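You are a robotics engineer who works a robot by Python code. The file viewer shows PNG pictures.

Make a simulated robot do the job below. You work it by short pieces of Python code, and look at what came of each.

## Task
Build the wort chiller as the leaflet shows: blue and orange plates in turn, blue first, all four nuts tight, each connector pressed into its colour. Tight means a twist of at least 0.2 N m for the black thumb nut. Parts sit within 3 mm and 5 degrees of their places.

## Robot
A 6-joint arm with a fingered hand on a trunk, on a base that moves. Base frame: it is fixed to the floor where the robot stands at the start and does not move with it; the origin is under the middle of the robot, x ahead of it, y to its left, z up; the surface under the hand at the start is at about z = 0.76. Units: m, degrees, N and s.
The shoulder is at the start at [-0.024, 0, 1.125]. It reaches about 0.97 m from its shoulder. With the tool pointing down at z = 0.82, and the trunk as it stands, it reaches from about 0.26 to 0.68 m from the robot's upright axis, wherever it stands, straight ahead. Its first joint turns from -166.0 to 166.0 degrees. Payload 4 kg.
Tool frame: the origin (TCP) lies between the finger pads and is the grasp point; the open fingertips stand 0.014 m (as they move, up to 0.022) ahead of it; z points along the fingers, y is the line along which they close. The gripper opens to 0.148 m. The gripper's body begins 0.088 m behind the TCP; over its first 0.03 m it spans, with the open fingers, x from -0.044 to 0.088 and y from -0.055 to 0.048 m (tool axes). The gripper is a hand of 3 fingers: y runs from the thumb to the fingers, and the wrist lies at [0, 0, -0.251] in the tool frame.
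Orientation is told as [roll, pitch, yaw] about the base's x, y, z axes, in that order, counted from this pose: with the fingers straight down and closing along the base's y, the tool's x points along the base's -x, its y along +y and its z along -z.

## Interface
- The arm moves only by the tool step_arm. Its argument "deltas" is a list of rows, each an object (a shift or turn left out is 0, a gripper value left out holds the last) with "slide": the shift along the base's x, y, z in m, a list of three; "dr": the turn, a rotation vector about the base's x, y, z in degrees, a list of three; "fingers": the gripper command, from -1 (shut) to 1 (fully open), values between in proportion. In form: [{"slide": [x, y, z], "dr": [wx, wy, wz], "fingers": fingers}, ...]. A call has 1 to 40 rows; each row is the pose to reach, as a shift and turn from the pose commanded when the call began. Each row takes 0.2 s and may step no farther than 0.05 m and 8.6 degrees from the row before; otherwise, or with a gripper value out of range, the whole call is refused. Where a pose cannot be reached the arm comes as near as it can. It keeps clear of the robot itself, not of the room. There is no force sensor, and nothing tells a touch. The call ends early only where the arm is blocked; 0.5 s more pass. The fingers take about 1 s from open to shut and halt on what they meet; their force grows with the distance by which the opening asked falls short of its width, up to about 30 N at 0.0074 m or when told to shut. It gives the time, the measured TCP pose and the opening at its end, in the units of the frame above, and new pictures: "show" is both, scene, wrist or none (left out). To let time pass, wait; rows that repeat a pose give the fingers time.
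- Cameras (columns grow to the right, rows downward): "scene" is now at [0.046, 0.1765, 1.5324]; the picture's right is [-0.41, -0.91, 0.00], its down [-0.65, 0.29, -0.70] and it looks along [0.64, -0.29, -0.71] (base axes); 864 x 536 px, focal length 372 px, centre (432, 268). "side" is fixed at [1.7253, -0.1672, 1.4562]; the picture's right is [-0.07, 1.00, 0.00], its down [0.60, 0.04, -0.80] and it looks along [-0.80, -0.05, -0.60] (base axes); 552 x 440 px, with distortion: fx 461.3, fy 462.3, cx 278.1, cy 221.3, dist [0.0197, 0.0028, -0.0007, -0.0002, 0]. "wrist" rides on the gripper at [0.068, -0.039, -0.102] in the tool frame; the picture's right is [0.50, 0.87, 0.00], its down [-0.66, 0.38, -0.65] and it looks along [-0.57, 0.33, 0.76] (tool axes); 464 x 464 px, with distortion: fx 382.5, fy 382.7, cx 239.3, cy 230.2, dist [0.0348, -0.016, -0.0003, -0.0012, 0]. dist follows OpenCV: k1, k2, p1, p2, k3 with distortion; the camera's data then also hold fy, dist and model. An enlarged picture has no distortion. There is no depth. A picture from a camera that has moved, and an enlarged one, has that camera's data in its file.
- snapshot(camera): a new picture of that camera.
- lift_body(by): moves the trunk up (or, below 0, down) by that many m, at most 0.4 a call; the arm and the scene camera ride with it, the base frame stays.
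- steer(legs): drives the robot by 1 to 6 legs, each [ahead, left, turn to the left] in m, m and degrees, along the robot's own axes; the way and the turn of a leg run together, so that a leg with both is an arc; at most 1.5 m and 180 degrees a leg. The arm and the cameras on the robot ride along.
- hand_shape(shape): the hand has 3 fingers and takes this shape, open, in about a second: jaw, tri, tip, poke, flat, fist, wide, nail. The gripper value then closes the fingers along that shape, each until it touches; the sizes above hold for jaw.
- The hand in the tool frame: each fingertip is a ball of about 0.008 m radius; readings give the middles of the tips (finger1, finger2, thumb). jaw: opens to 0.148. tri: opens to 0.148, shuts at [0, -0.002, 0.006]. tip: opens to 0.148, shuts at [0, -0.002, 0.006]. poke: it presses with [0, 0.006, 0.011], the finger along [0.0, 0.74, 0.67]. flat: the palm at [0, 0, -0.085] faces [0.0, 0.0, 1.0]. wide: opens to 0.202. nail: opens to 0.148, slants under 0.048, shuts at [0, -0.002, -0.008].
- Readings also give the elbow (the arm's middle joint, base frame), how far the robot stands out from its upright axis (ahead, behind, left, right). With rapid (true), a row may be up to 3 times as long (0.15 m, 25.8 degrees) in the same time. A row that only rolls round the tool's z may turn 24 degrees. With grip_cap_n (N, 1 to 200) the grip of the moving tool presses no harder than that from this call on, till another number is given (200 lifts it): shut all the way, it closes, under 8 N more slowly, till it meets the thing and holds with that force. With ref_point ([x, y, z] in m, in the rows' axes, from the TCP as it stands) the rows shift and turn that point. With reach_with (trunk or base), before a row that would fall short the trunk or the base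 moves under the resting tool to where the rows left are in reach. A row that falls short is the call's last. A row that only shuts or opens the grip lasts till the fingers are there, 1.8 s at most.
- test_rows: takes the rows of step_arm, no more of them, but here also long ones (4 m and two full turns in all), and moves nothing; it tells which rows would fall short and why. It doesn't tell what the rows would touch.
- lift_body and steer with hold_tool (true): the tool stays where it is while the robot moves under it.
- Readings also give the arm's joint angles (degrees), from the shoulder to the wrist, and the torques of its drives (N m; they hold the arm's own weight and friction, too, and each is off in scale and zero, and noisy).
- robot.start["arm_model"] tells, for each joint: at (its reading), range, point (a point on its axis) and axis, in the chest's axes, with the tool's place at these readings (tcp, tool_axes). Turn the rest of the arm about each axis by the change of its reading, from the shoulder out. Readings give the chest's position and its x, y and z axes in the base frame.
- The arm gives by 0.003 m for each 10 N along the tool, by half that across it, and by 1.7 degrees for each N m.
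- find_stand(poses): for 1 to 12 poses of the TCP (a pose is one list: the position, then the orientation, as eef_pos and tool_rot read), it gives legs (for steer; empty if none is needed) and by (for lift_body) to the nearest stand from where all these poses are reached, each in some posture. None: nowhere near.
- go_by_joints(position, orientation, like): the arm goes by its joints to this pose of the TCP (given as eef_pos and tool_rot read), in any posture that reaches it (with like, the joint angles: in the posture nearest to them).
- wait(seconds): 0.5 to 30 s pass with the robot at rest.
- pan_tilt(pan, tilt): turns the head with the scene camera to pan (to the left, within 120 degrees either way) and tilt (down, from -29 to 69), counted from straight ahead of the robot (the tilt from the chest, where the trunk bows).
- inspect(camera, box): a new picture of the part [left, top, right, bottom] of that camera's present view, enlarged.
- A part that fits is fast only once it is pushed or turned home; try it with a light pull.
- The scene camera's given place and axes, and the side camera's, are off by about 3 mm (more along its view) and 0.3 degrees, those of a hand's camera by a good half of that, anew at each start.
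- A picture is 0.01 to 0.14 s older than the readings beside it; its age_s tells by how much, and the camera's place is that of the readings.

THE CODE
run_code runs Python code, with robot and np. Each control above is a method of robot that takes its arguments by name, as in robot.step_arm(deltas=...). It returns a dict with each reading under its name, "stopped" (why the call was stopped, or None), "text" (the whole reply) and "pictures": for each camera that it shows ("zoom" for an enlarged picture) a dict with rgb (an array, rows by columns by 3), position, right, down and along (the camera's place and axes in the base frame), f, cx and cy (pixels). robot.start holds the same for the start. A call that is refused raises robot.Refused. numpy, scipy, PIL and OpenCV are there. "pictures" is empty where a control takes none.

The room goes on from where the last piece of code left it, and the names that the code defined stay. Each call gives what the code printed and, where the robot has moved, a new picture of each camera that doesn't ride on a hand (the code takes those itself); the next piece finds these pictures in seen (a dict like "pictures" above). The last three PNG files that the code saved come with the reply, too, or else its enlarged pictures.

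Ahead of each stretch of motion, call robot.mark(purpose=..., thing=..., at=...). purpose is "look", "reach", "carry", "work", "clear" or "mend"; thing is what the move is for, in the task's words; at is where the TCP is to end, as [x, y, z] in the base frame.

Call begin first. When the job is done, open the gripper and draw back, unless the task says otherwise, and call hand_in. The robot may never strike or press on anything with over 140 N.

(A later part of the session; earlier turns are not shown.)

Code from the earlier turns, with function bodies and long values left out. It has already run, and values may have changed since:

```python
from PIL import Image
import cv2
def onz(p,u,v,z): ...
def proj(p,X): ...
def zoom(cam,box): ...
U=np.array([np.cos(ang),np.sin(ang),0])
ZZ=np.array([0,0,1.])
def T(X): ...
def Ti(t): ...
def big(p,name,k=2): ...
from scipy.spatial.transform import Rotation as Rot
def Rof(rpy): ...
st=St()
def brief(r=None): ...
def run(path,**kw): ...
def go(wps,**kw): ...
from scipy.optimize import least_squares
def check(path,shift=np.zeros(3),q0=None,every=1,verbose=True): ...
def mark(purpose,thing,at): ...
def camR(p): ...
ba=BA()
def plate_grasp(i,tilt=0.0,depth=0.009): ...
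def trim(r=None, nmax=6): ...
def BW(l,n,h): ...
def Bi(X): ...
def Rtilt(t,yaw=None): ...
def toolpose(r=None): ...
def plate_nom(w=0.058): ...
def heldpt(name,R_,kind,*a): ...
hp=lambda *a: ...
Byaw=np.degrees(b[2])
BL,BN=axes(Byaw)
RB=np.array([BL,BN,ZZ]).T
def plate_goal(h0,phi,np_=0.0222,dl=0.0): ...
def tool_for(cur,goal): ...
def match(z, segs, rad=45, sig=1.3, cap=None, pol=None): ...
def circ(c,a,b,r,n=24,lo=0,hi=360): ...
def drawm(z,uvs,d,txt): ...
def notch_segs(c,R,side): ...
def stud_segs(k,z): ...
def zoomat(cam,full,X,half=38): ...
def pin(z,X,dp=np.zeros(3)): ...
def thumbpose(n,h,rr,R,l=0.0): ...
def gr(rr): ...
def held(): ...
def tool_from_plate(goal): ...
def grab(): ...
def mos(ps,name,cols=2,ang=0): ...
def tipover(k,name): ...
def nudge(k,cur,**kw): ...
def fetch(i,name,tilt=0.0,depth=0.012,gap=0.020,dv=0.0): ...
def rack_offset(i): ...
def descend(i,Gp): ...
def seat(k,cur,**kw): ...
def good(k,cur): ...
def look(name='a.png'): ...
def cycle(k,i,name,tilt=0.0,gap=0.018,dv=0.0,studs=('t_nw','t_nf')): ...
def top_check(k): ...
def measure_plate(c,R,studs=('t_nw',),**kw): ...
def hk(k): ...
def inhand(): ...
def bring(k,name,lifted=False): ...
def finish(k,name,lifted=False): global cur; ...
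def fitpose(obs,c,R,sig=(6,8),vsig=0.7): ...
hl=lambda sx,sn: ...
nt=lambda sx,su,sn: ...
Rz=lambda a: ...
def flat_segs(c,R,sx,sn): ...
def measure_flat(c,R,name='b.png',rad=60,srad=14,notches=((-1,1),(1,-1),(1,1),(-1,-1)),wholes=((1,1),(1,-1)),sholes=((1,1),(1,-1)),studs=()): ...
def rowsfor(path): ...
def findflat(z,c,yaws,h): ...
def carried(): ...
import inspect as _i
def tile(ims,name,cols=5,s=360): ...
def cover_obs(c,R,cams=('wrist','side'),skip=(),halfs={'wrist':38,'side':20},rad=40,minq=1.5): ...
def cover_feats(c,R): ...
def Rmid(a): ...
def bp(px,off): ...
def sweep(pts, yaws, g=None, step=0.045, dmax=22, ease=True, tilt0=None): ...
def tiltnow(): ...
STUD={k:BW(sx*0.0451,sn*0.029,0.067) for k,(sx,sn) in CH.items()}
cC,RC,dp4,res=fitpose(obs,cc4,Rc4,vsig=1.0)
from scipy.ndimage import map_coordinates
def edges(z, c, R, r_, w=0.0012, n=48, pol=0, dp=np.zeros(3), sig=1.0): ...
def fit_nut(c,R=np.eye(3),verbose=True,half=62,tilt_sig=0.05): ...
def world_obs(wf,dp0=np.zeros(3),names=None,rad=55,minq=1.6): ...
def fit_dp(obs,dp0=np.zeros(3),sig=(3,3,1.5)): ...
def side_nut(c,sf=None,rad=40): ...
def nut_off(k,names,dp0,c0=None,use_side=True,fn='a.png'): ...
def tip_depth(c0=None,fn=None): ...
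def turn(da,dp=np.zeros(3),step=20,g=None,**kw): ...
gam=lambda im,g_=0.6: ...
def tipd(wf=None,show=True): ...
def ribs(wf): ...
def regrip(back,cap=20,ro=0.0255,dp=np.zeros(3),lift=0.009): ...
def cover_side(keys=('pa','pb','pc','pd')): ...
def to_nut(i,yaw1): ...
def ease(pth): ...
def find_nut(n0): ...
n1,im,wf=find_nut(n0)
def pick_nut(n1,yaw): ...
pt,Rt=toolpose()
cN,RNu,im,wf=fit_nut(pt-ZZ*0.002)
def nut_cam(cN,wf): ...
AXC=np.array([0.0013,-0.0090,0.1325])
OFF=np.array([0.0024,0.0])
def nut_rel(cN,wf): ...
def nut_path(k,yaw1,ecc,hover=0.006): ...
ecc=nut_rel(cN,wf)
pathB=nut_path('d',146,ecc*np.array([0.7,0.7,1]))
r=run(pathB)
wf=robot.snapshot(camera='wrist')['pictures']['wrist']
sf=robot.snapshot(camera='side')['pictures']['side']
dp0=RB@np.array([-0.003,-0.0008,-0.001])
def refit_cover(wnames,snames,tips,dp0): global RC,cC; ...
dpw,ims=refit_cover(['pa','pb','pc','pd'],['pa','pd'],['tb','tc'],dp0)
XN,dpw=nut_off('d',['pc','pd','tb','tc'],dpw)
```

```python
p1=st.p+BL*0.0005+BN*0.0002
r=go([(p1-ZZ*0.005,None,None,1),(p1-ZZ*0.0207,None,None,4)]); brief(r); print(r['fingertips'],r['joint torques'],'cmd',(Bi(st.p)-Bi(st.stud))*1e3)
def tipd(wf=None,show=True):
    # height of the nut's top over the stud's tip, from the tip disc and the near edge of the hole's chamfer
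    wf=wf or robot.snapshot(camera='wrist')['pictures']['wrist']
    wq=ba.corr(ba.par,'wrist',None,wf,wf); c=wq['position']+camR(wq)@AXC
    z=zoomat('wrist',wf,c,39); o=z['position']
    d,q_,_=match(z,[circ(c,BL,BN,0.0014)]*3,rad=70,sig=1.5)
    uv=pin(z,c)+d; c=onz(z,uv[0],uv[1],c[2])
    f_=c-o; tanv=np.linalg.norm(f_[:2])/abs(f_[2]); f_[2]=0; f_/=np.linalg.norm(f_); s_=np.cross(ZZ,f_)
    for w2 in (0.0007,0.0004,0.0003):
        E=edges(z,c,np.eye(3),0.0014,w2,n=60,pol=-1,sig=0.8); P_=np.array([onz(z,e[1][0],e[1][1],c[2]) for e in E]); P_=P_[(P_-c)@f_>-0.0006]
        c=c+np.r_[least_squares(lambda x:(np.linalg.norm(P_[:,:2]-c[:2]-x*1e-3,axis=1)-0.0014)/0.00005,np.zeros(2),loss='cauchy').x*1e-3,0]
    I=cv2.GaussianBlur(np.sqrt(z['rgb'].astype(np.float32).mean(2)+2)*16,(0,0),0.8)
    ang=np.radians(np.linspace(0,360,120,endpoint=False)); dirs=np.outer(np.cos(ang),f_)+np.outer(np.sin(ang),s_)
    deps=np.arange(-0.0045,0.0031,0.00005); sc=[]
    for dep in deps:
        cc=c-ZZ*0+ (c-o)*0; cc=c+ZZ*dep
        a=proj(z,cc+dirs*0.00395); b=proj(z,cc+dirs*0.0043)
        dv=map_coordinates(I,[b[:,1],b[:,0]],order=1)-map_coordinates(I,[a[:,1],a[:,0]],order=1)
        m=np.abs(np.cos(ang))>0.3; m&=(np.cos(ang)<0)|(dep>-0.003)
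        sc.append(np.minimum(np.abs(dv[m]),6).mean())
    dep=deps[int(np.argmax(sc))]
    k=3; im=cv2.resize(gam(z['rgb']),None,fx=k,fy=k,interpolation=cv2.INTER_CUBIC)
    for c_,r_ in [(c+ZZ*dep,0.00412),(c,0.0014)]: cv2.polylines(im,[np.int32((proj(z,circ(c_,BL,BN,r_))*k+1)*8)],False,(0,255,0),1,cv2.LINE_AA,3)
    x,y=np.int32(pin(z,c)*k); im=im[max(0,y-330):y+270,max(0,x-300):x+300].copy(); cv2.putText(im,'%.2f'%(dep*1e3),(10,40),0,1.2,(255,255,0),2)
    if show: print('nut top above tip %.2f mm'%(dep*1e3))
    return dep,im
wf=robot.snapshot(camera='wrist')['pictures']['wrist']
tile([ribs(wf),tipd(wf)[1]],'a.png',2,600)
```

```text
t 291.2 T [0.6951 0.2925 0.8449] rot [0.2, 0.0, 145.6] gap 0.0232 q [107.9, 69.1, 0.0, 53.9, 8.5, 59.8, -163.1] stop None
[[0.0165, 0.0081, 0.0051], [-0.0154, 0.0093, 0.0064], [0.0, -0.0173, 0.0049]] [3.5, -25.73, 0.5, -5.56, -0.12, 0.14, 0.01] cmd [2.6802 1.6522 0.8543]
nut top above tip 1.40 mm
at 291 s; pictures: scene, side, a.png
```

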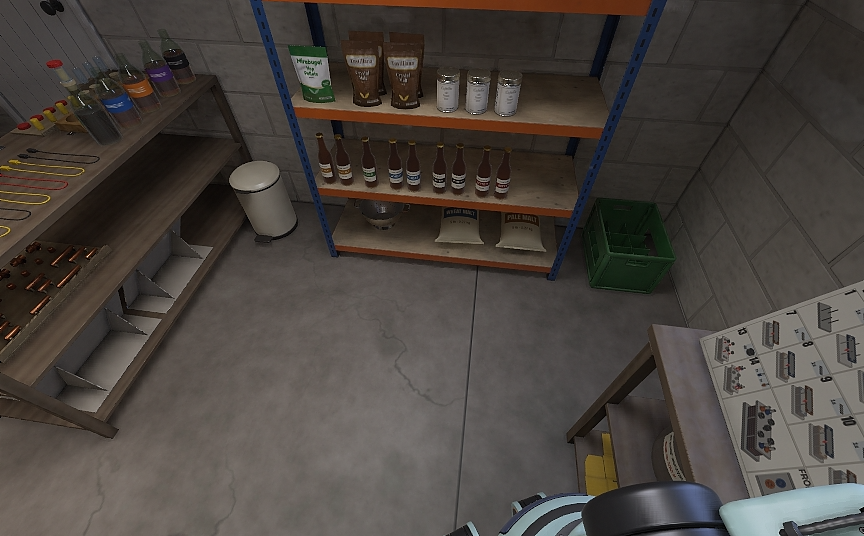

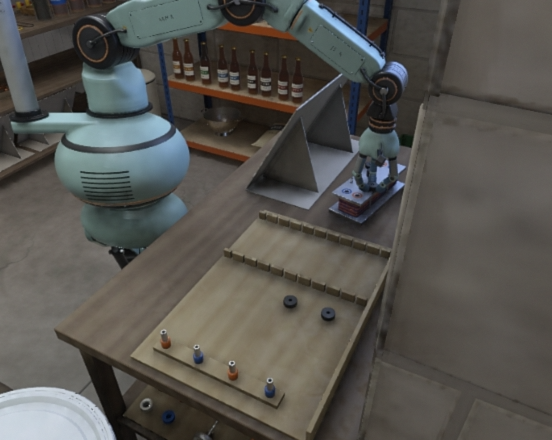

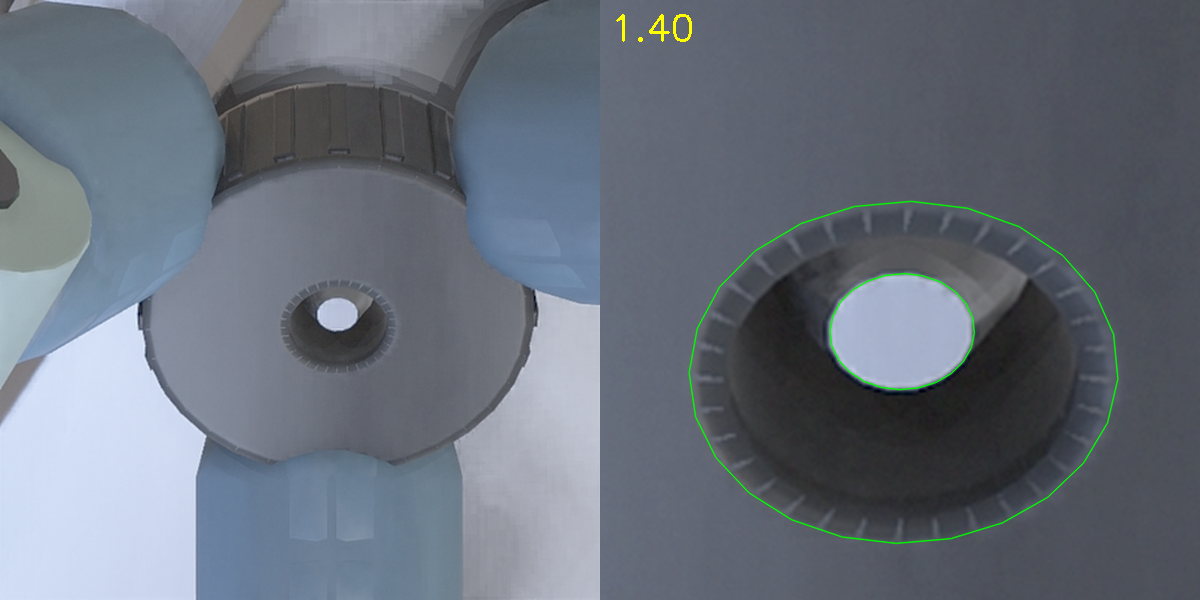

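```python
def axis_pos(top): return st.stud+BL*OFF[0]+BN*OFF[1]+ZZ*(top+0.0022)
def state(keys=('pa','pb','pc','pd')):
    wf=robot.snapshot(camera='wrist')['pictures']['wrist']; d,im=tipd(wf); return d,ribs(wf),im
def regrip(y1,top,cap=20,ro=0.0255,lift=0.009):
    p0=axis_pos(top); y0=st.yaw; back=y1-y0; n=int(np.ceil((back-16)/24.5)); g_=gr(ro)
    pth=[(st.p.copy(),st.R,g_),(p0+ZZ*lift*0.8,Rof([0,0,y0+8]),g_)]
    pth+=[(p0+ZZ*lift*(1 if i<n-1 else 0.6),Rof([0,0,y0+8+(back-16)*(i+1)/n]),g_) for i in range(n)]
    pth+=[(p0,Rof([0,0,y1]),g_),(p0,Rof([0,0,y1]),-1)]
    r=run(pth,rapid=True,grip_cap_n=cap); st.yaw=y1
    print('shut',r['finger_gap'],r['fingertips'],'tq',r['joint torques'],'q6',r['joint angles'][-1],'pos',np.round((Bi(np.array(r['eef_pos']))-Bi(st.stud))*1e3,1))
def stroke(y1,step=22):
    da=y1-st.yaw; r=turn(da,ZZ*da/360*0.001,step=step); print('  ',r['fingertips']); return r
mark('work','black thumb nut',axis_pos(-0.002))
r=turn(-330,-BN*0.0014-BL*0.0002-ZZ*0.0004,step=22); print(r['fingertips'])
d,a_,b_=state(); A=[a_];B=[b_]
regrip(126,d,cap=15); r=stroke(-184)
d,a_,b_=state(); A+=[a_];B+=[b_]; cover_side()
tile(A+B,'a.png',4,470)
```

```text
yaw cmd 176.0 read 175.6 q6 167.1 tq [2.73, -25.46, 0.22, -5.1, -0.02, 0.61, 0.15] gap 0.0234 pos [2.8 0.8 2.4]
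[[0.0165, 0.0081, 0.0051], [-0.0169, 0.0082, 0.0046], [0.0001, -0.0181, 0.0052]]
nut top above tip 0.55 mm
shut 0.0213 [[0.0163, 0.0097, 0.0059], [-0.0157, 0.0091, 0.0053], [0.0002, -0.0182, 0.0067]] tq [2.9, -28.8, 0.37, -6.35, 0.06, -0.15, 0.06] q6 -142.8 pos [1.2 0.1 2.8]
yaw cmd 176.0 read 175.5 q6 167.1 tq [1.43, -28.88, 0.45, -6.33, 0.65, 0.29, 0.1] gap 0.0217 pos [1.7 0.2 3. ]
   [[0.0153, 0.0093, 0.0062], [-0.0162, 0.0092, 0.0052], [0.0001, -0.0178, 0.0042]]
nut top above tip -0.50 mm
cover ports, mm up {'pa': (-0.01, 2.1), 'pb': (-0.06, 1.8), 'pc': (-0.05, 2.4), 'pd': (-0.08, 2.3)}
at 303 s; pictures: scene, side, a.png
```

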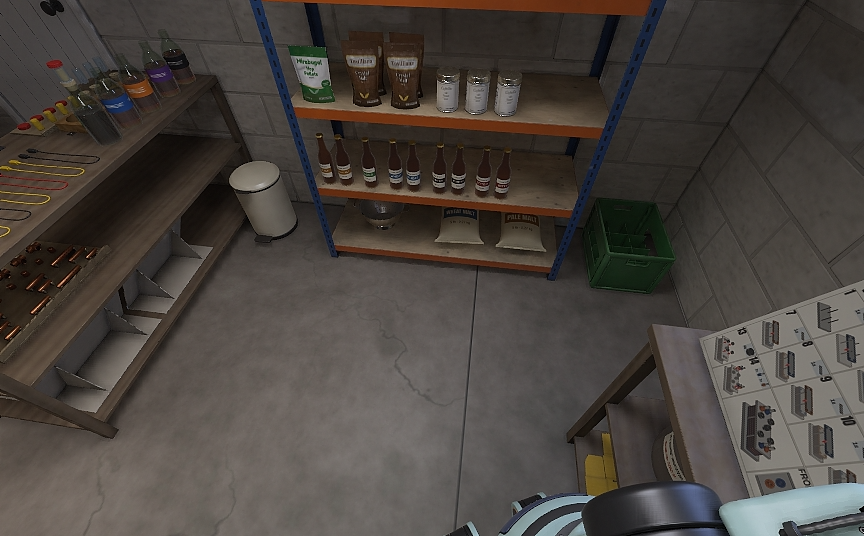

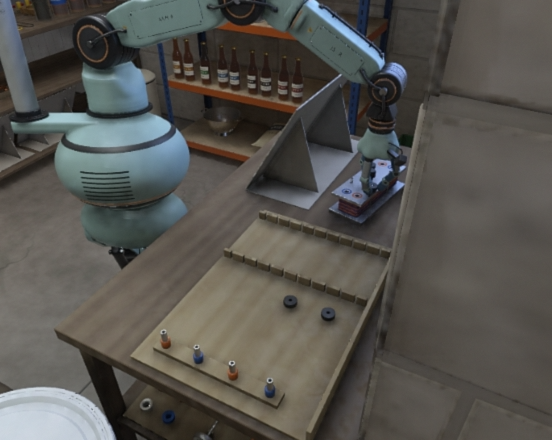

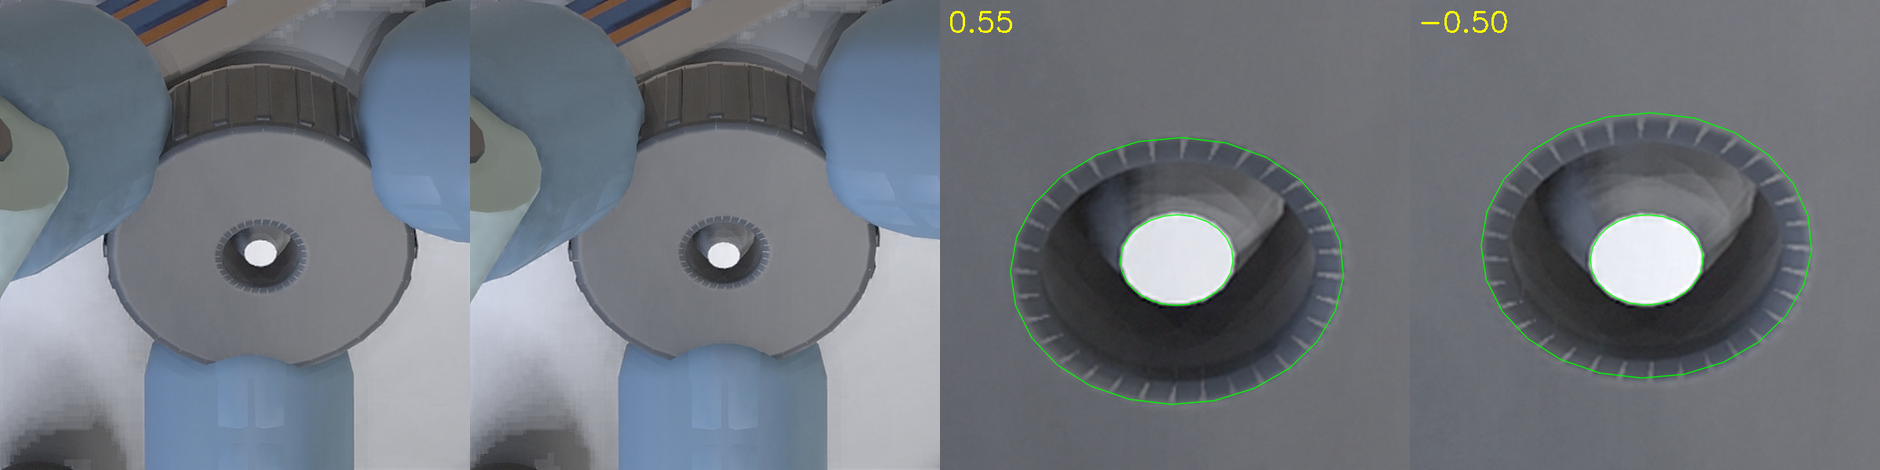

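```python
regrip(126,d,cap=25); A=[];B=[]
for y1 in (-30,-184):
    r=stroke(y1); d,a_,b_=state(); A+=[a_];B+=[b_]; cover_side()
    if r['joint torques'][-1]>0.45: break
tile(A+B,'a.png',4,470)
```

```text
shut 0.0238 [[0.0153, 0.0093, 0.0056], [-0.0152, 0.0085, 0.0056], [0.0001, -0.0178, 0.0042]] tq [3.22, -29.05, 0.56, -7.31, -0.04, -0.28, 0.06] q6 -142.8 pos [ 1.8 -0.1  1. ]
yaw cmd -30.0 read -30.4 q6 12.7 tq [1.59, -29.24, 0.15, -6.9, 0.62, 0.39, 0.13] gap 0.0233 pos [1.7 0.5 0.5]
   [[0.0147, 0.0078, 0.0048], [-0.0133, 0.0094, 0.0058], [0.0001, -0.0178, 0.0042]]
nut top above tip -0.60 mm
cover ports, mm up {'pa': (0.1, 1.5), 'pb': (-2.73, 1.3), 'pc': (-0.16, 2.3), 'pd': (-0.33, 2.2)}
yaw cmd 176.0 read 175.6 q6 167.0 tq [3.28, -29.7, 0.69, -8.73, 0.13, -0.58, 0.11] gap 0.0234 pos [ 3.3 -0.5  0.9]
   [[0.0154, 0.0093, 0.0049], [-0.0135, 0.0079, 0.0043], [-0.0003, -0.0193, 0.0051]]
nut top above tip -1.35 mm
cover ports, mm up {'pa': (0.05, 2.1), 'pb': (-0.29, 1.8), 'pc': (-0.36, 2.4), 'pd': (-0.7, 2.4)}
at 313 s; pictures: scene, side, a.png
```

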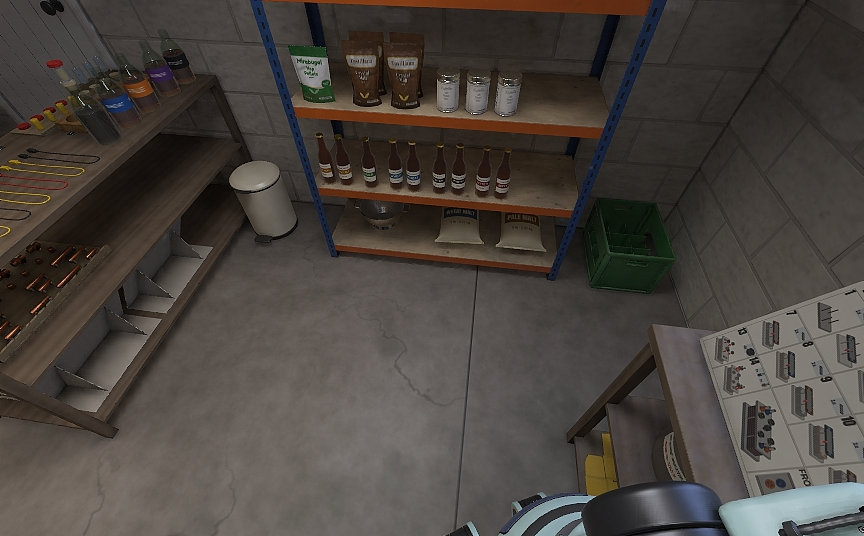

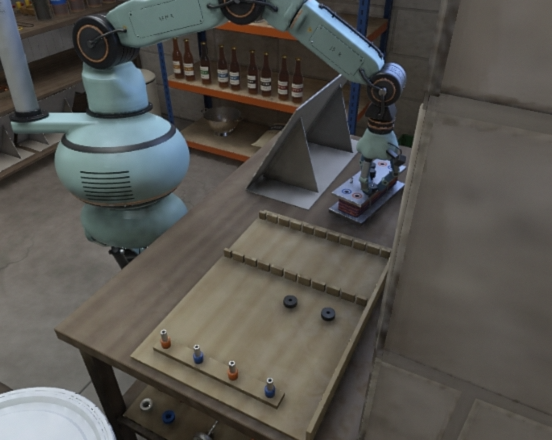

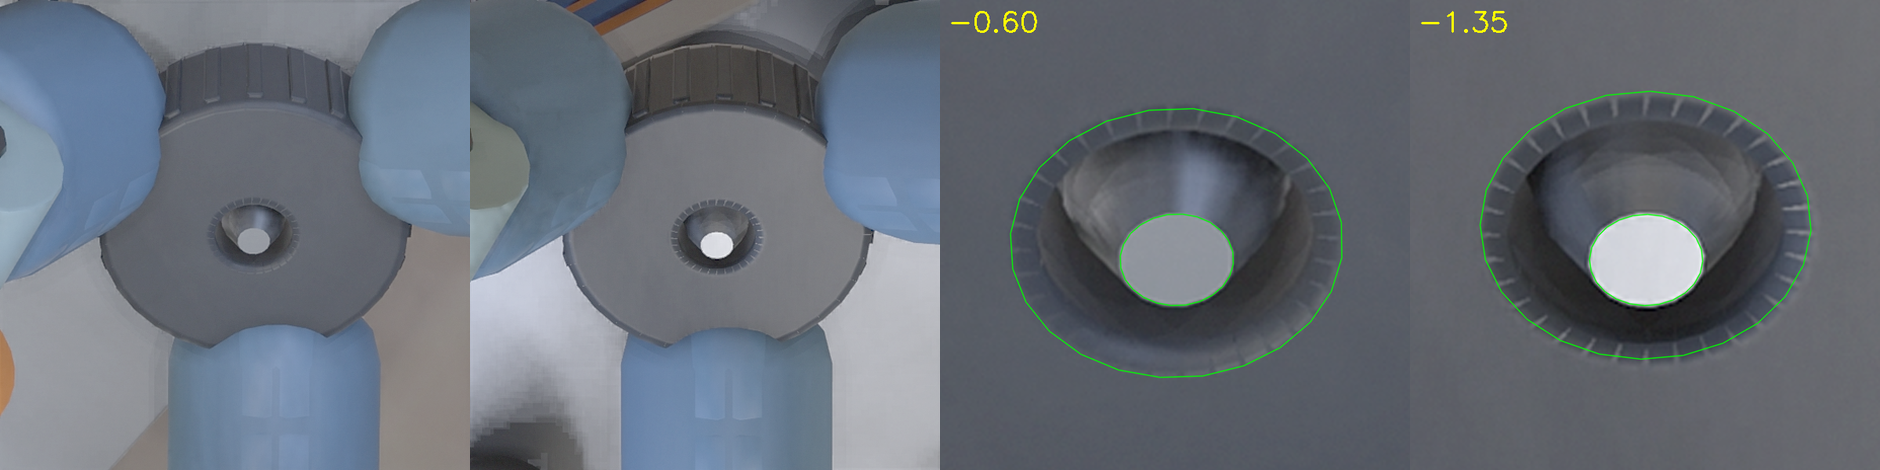

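```python
regrip(126,d,cap=25); A=[];B=[]
for y1 in (43.5,-39,-111.5,-184):
    r=stroke(y1,21); d,a_,b_=state(); A+=[a_];B+=[b_]; cover_side()
    if r['joint torques'][-1]>0.48: break
tile(A+[np.zeros((10,10,3),np.uint8)]*(4-len(A))+B,'a.png',4,470)
```

```text
shut 0.0245 [[0.0138, 0.0092, 0.0055], [-0.0149, 0.0091, 0.0056], [-0.0001, -0.0181, 0.0053]] tq [3.18, -27.64, 0.15, -7.1, -0.09, -0.19, 0.06] q6 -143.0 pos [ 2.  -1.3  2.7]
yaw cmd 43.5 read 43.2 q6 -60.6 tq [4.99, -28.44, 0.33, -7.24, -0.5, -0.01, 0.13] gap 0.0241 pos [1.1 0.5 1.2]
   [[0.0147, 0.0073, 0.0048], [-0.0138, 0.0103, 0.0044], [-0.0001, -0.0181, 0.0053]]
nut top above tip -1.20 mm
cover ports, mm up {'pa': (0.04, 2.1), 'pb': (-0.42, 1.8), 'pc': (-0.48, 2.5), 'pd': (-0.9, 2.4)}
yaw cmd -39.0 read -39.1 q6 21.5 tq [3.43, -28.45, 0.14, -5.73, 0.06, 0.46, 0.17] gap 0.0241 pos [0.8 2.3 1.9]
   [[0.0138, 0.0077, 0.0047], [-0.0138, 0.0103, 0.0044], [-0.0001, -0.0181, 0.0053]]
nut top above tip -1.40 mm
cover ports, mm up {'pa': (0.06, 1.8), 'pb': (0.65, 1.3), 'pc': (-0.59, 2.5), 'pd': (-1.1, 2.4)}
yaw cmd -111.5 read -111.8 q6 94.4 tq [1.56, -27.46, 0.74, -6.35, 0.57, -0.02, 0.2] gap 0.024 pos [2.1 1.1 0.6]
   [[0.0138, 0.0077, 0.0047], [-0.0149, 0.008, 0.0049], [-0.0001, -0.0181, 0.0053]]
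nut top above tip -2.00 mm
cover ports, mm up {'pa': (-0.51, 1.2), 'pb': (-0.5, 2.1), 'pc': (-0.71, 2.5), 'pd': (-1.29, 2.2)}
yaw cmd 176.0 read 175.8 q6 166.8 tq [2.18, -28.35, 0.82, -7.66, 0.41, -0.69, 0.22] gap 0.024 pos [2.8 0.5 0.9]
   [[0.0138, 0.0077, 0.0047], [-0.0149, 0.008, 0.0049], [-0.0001, -0.0181, 0.0053]]
nut top above tip -2.15 mm
cover ports, mm up {'pa': (0.03, 2.1), 'pb': (-0.57, 1.8), 'pc': (-0.85, 2.6), 'pd': (-1.47, 2.5)}
at 322 s; pictures: scene, side, a.png
```

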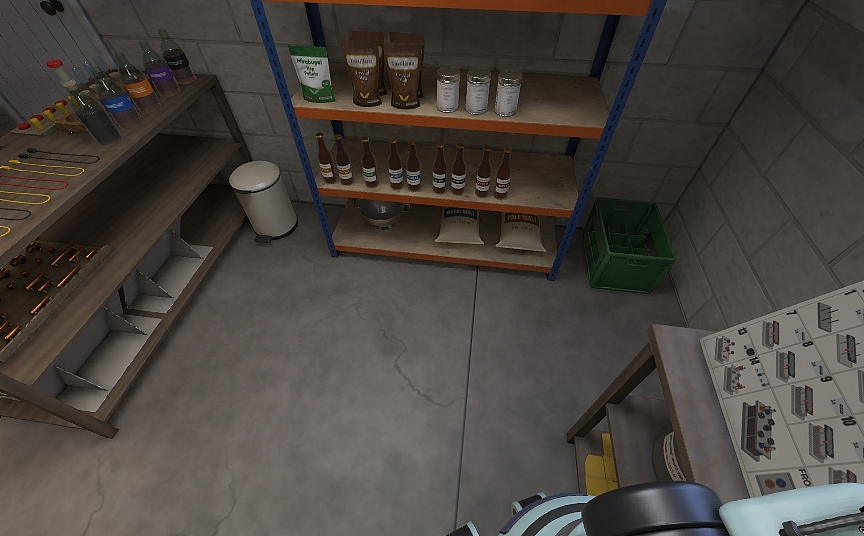

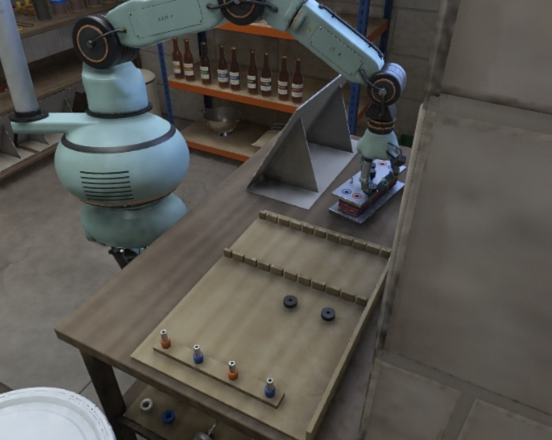

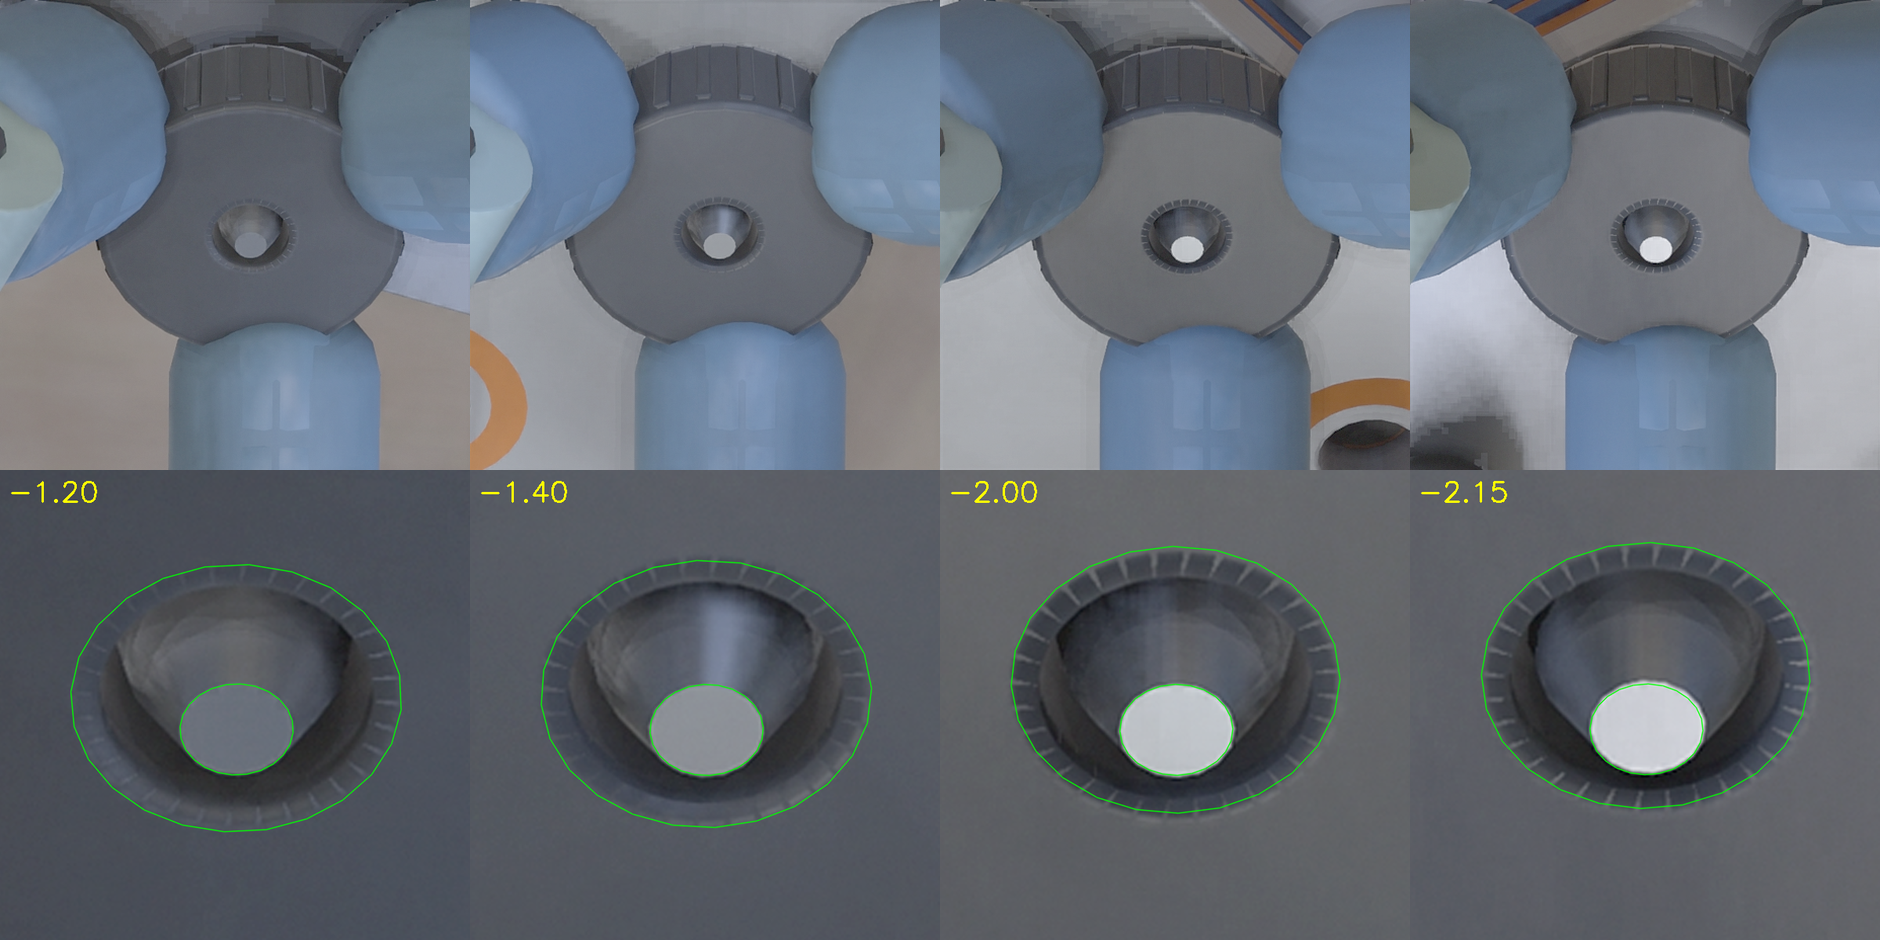

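```python
z2=zoom('scene',[728,392,792,468]); print(z2['rgb'].shape)
b=Image.fromarray(gam(z2['rgb'],0.6)); b=b.resize((b.width*2,b.height*2),Image.BICUBIC).rotate(100,expand=True,resample=Image.BICUBIC); b.save('a.png')
import os; print([f for f in os.listdir('.') if f.endswith('png')])
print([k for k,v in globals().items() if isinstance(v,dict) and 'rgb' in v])
```

```text
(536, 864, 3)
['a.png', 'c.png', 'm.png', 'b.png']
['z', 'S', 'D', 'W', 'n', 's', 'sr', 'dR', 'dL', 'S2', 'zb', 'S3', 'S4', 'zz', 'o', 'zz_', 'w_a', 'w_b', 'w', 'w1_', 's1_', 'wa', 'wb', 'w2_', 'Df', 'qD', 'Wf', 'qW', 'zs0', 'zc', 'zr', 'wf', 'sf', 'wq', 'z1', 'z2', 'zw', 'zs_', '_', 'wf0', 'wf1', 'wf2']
at 322 s; pictures: a.png
```

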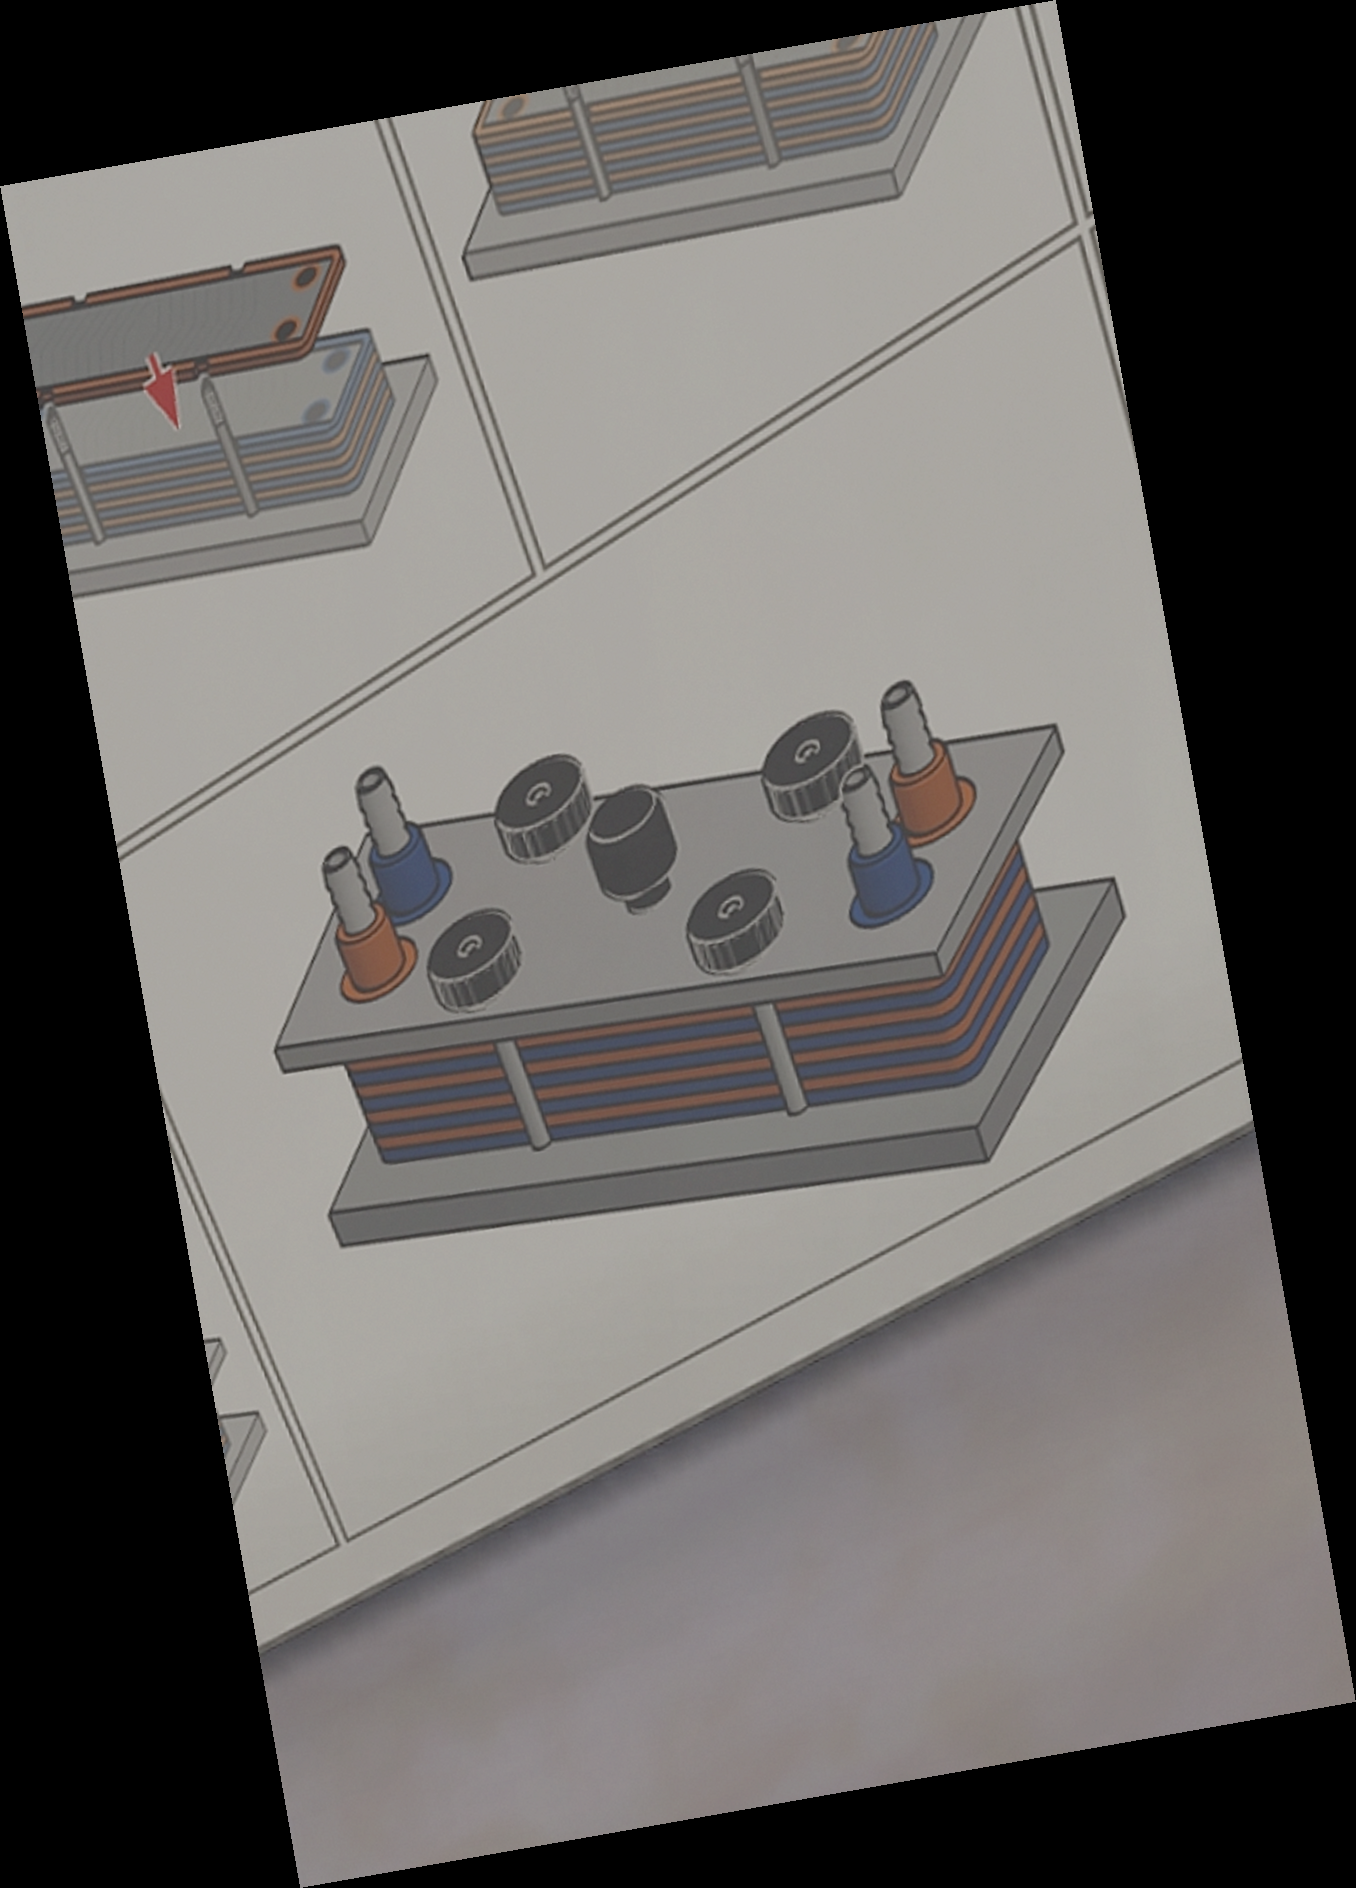

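```python
print(st.r['joint torques'],st.r['tool_rot'],st.r['joint angles'])
r=robot.wait(seconds=1.5); print(r['time'],r['joint torques'],r['tool_rot'],r['joint angles'],r['fingertips'])
wf=robot.snapshot(camera='wrist')['pictures']['wrist']; tile([A[-1],ribs(wf)],'a.png',2,700)
```

```text
[2.18, -28.35, 0.82, -7.66, 0.41, -0.69, 0.22] [-0.1, 0.1, 175.8] [107.8, 68.8, 0.0, 54.8, 8.4, 59.0, 166.8]
323.8 [2.06, -27.93, 0.63, -7.52, 0.49, -0.79, 0.25] [-0.1, 0.1, 175.9] [107.8, 68.8, 0.0, 54.8, 8.3, 59.0, 166.7] [[0.0138, 0.0077, 0.0047], [-0.0149, 0.008, 0.0049], [-0.0001, -0.0181, 0.0053]]
at 324 s; pictures: scene, side, a.png
```

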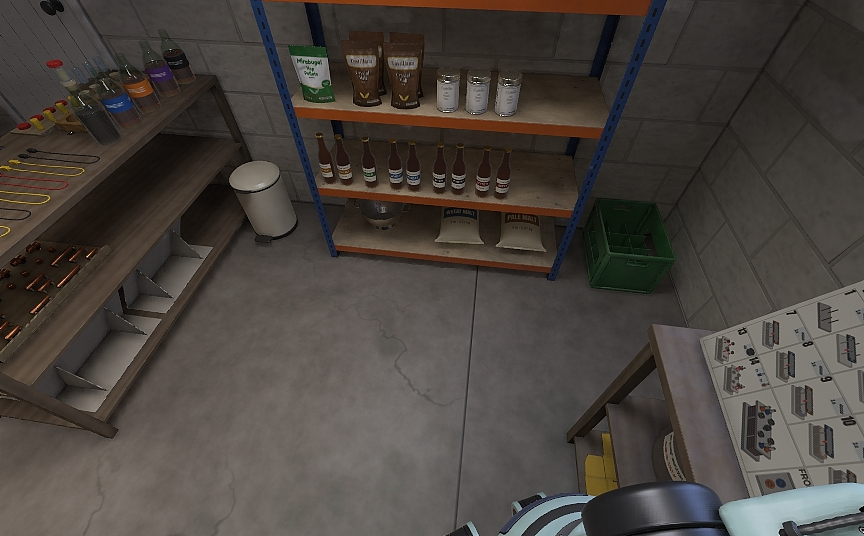

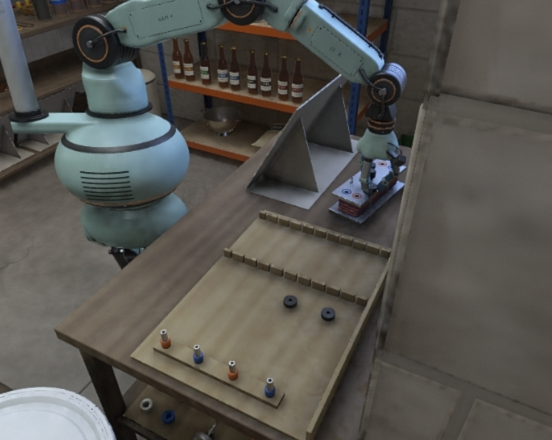

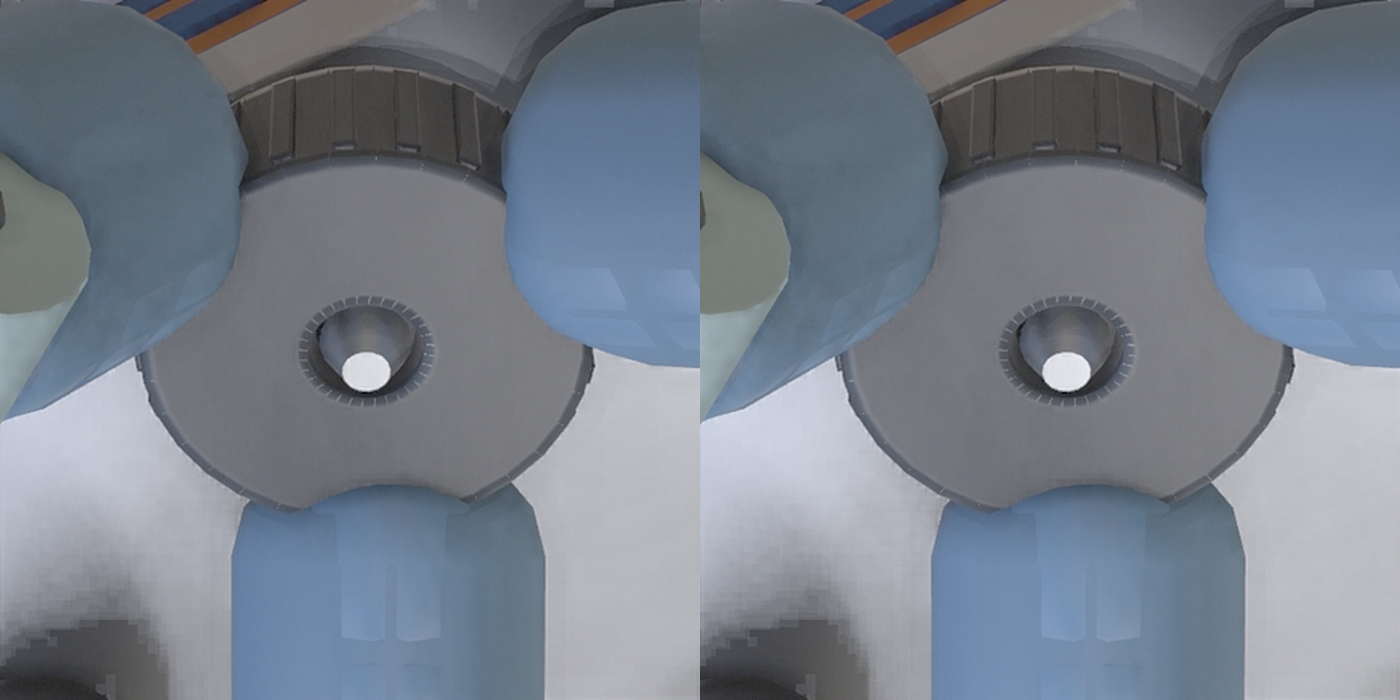

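```python
sf=robot.snapshot(camera='side')['pictures']['side']
X=BW(0.1,0.03,0.025); z=zoomat('side',sf,X,18)
im=cv2.resize(gam(z['rgb'],0.6),None,fx=3,fy=3,interpolation=cv2.INTER_CUBIC)
Image.fromarray(im).save('a.png')
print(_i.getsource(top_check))
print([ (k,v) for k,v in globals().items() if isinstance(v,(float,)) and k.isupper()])
```

```text
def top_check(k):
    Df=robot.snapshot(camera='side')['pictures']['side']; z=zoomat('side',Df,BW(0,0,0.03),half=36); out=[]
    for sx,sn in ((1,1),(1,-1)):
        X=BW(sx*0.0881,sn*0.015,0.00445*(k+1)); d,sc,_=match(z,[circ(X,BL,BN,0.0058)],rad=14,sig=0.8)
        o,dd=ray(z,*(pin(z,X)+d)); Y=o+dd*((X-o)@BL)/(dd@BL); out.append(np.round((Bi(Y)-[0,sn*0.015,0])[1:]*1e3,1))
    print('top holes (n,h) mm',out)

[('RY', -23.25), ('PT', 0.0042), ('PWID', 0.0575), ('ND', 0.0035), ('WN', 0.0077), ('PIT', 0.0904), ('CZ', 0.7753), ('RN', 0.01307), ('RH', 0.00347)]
at 324 s; pictures: a.png
```

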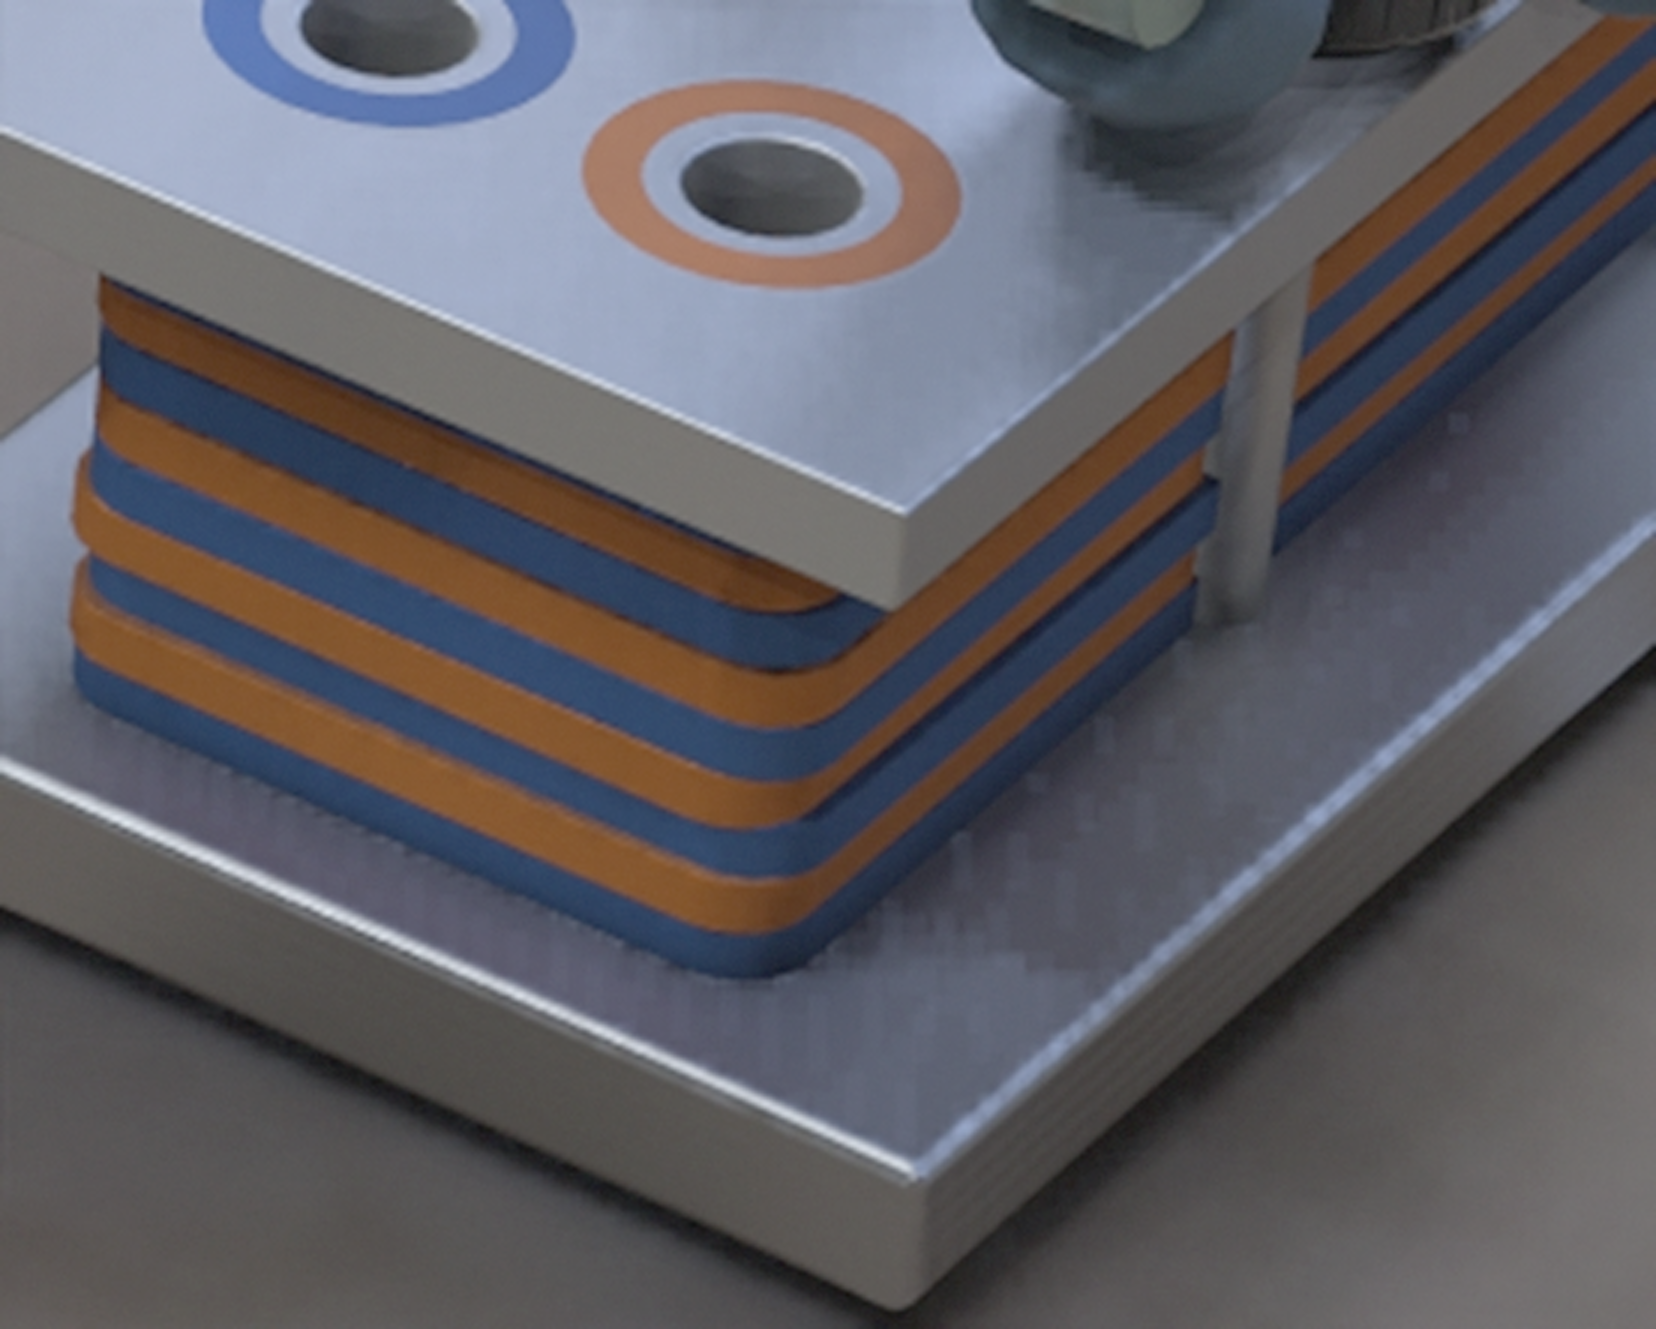

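```python
wf=robot.snapshot(camera='wrist')['pictures']['wrist']; big(wf,'b.png',2)
cC1,RC1=cC.copy(),RC.copy()
cC=BW(0.0005,-0.0005,0.0509); RC=Rz(Byaw)
dpw,ims=refit_cover(['pa','pb','pc','pd'],['pa','pb','pc','pd'],['tb','tc'],dp0)
tile(ims,'a.png',5,370)
```

```text
cover [ 0.6 -0.9 50.9] [ 0.08 -0.11 -0.13] dp [-2.4 -0.4 -1.3] {'wpc': 0.2, 'wpd': 0.2, 'wtc': 0.1, 'spa': 0.3, 'spb': 0.4, 'spc': 0.4, 'spd': 0.2}
 sunk at studs {'a': -2.21, 'b': -2.13, 'c': -2.03, 'd': -1.96}
at 324 s; pictures: b.png, a.png
```

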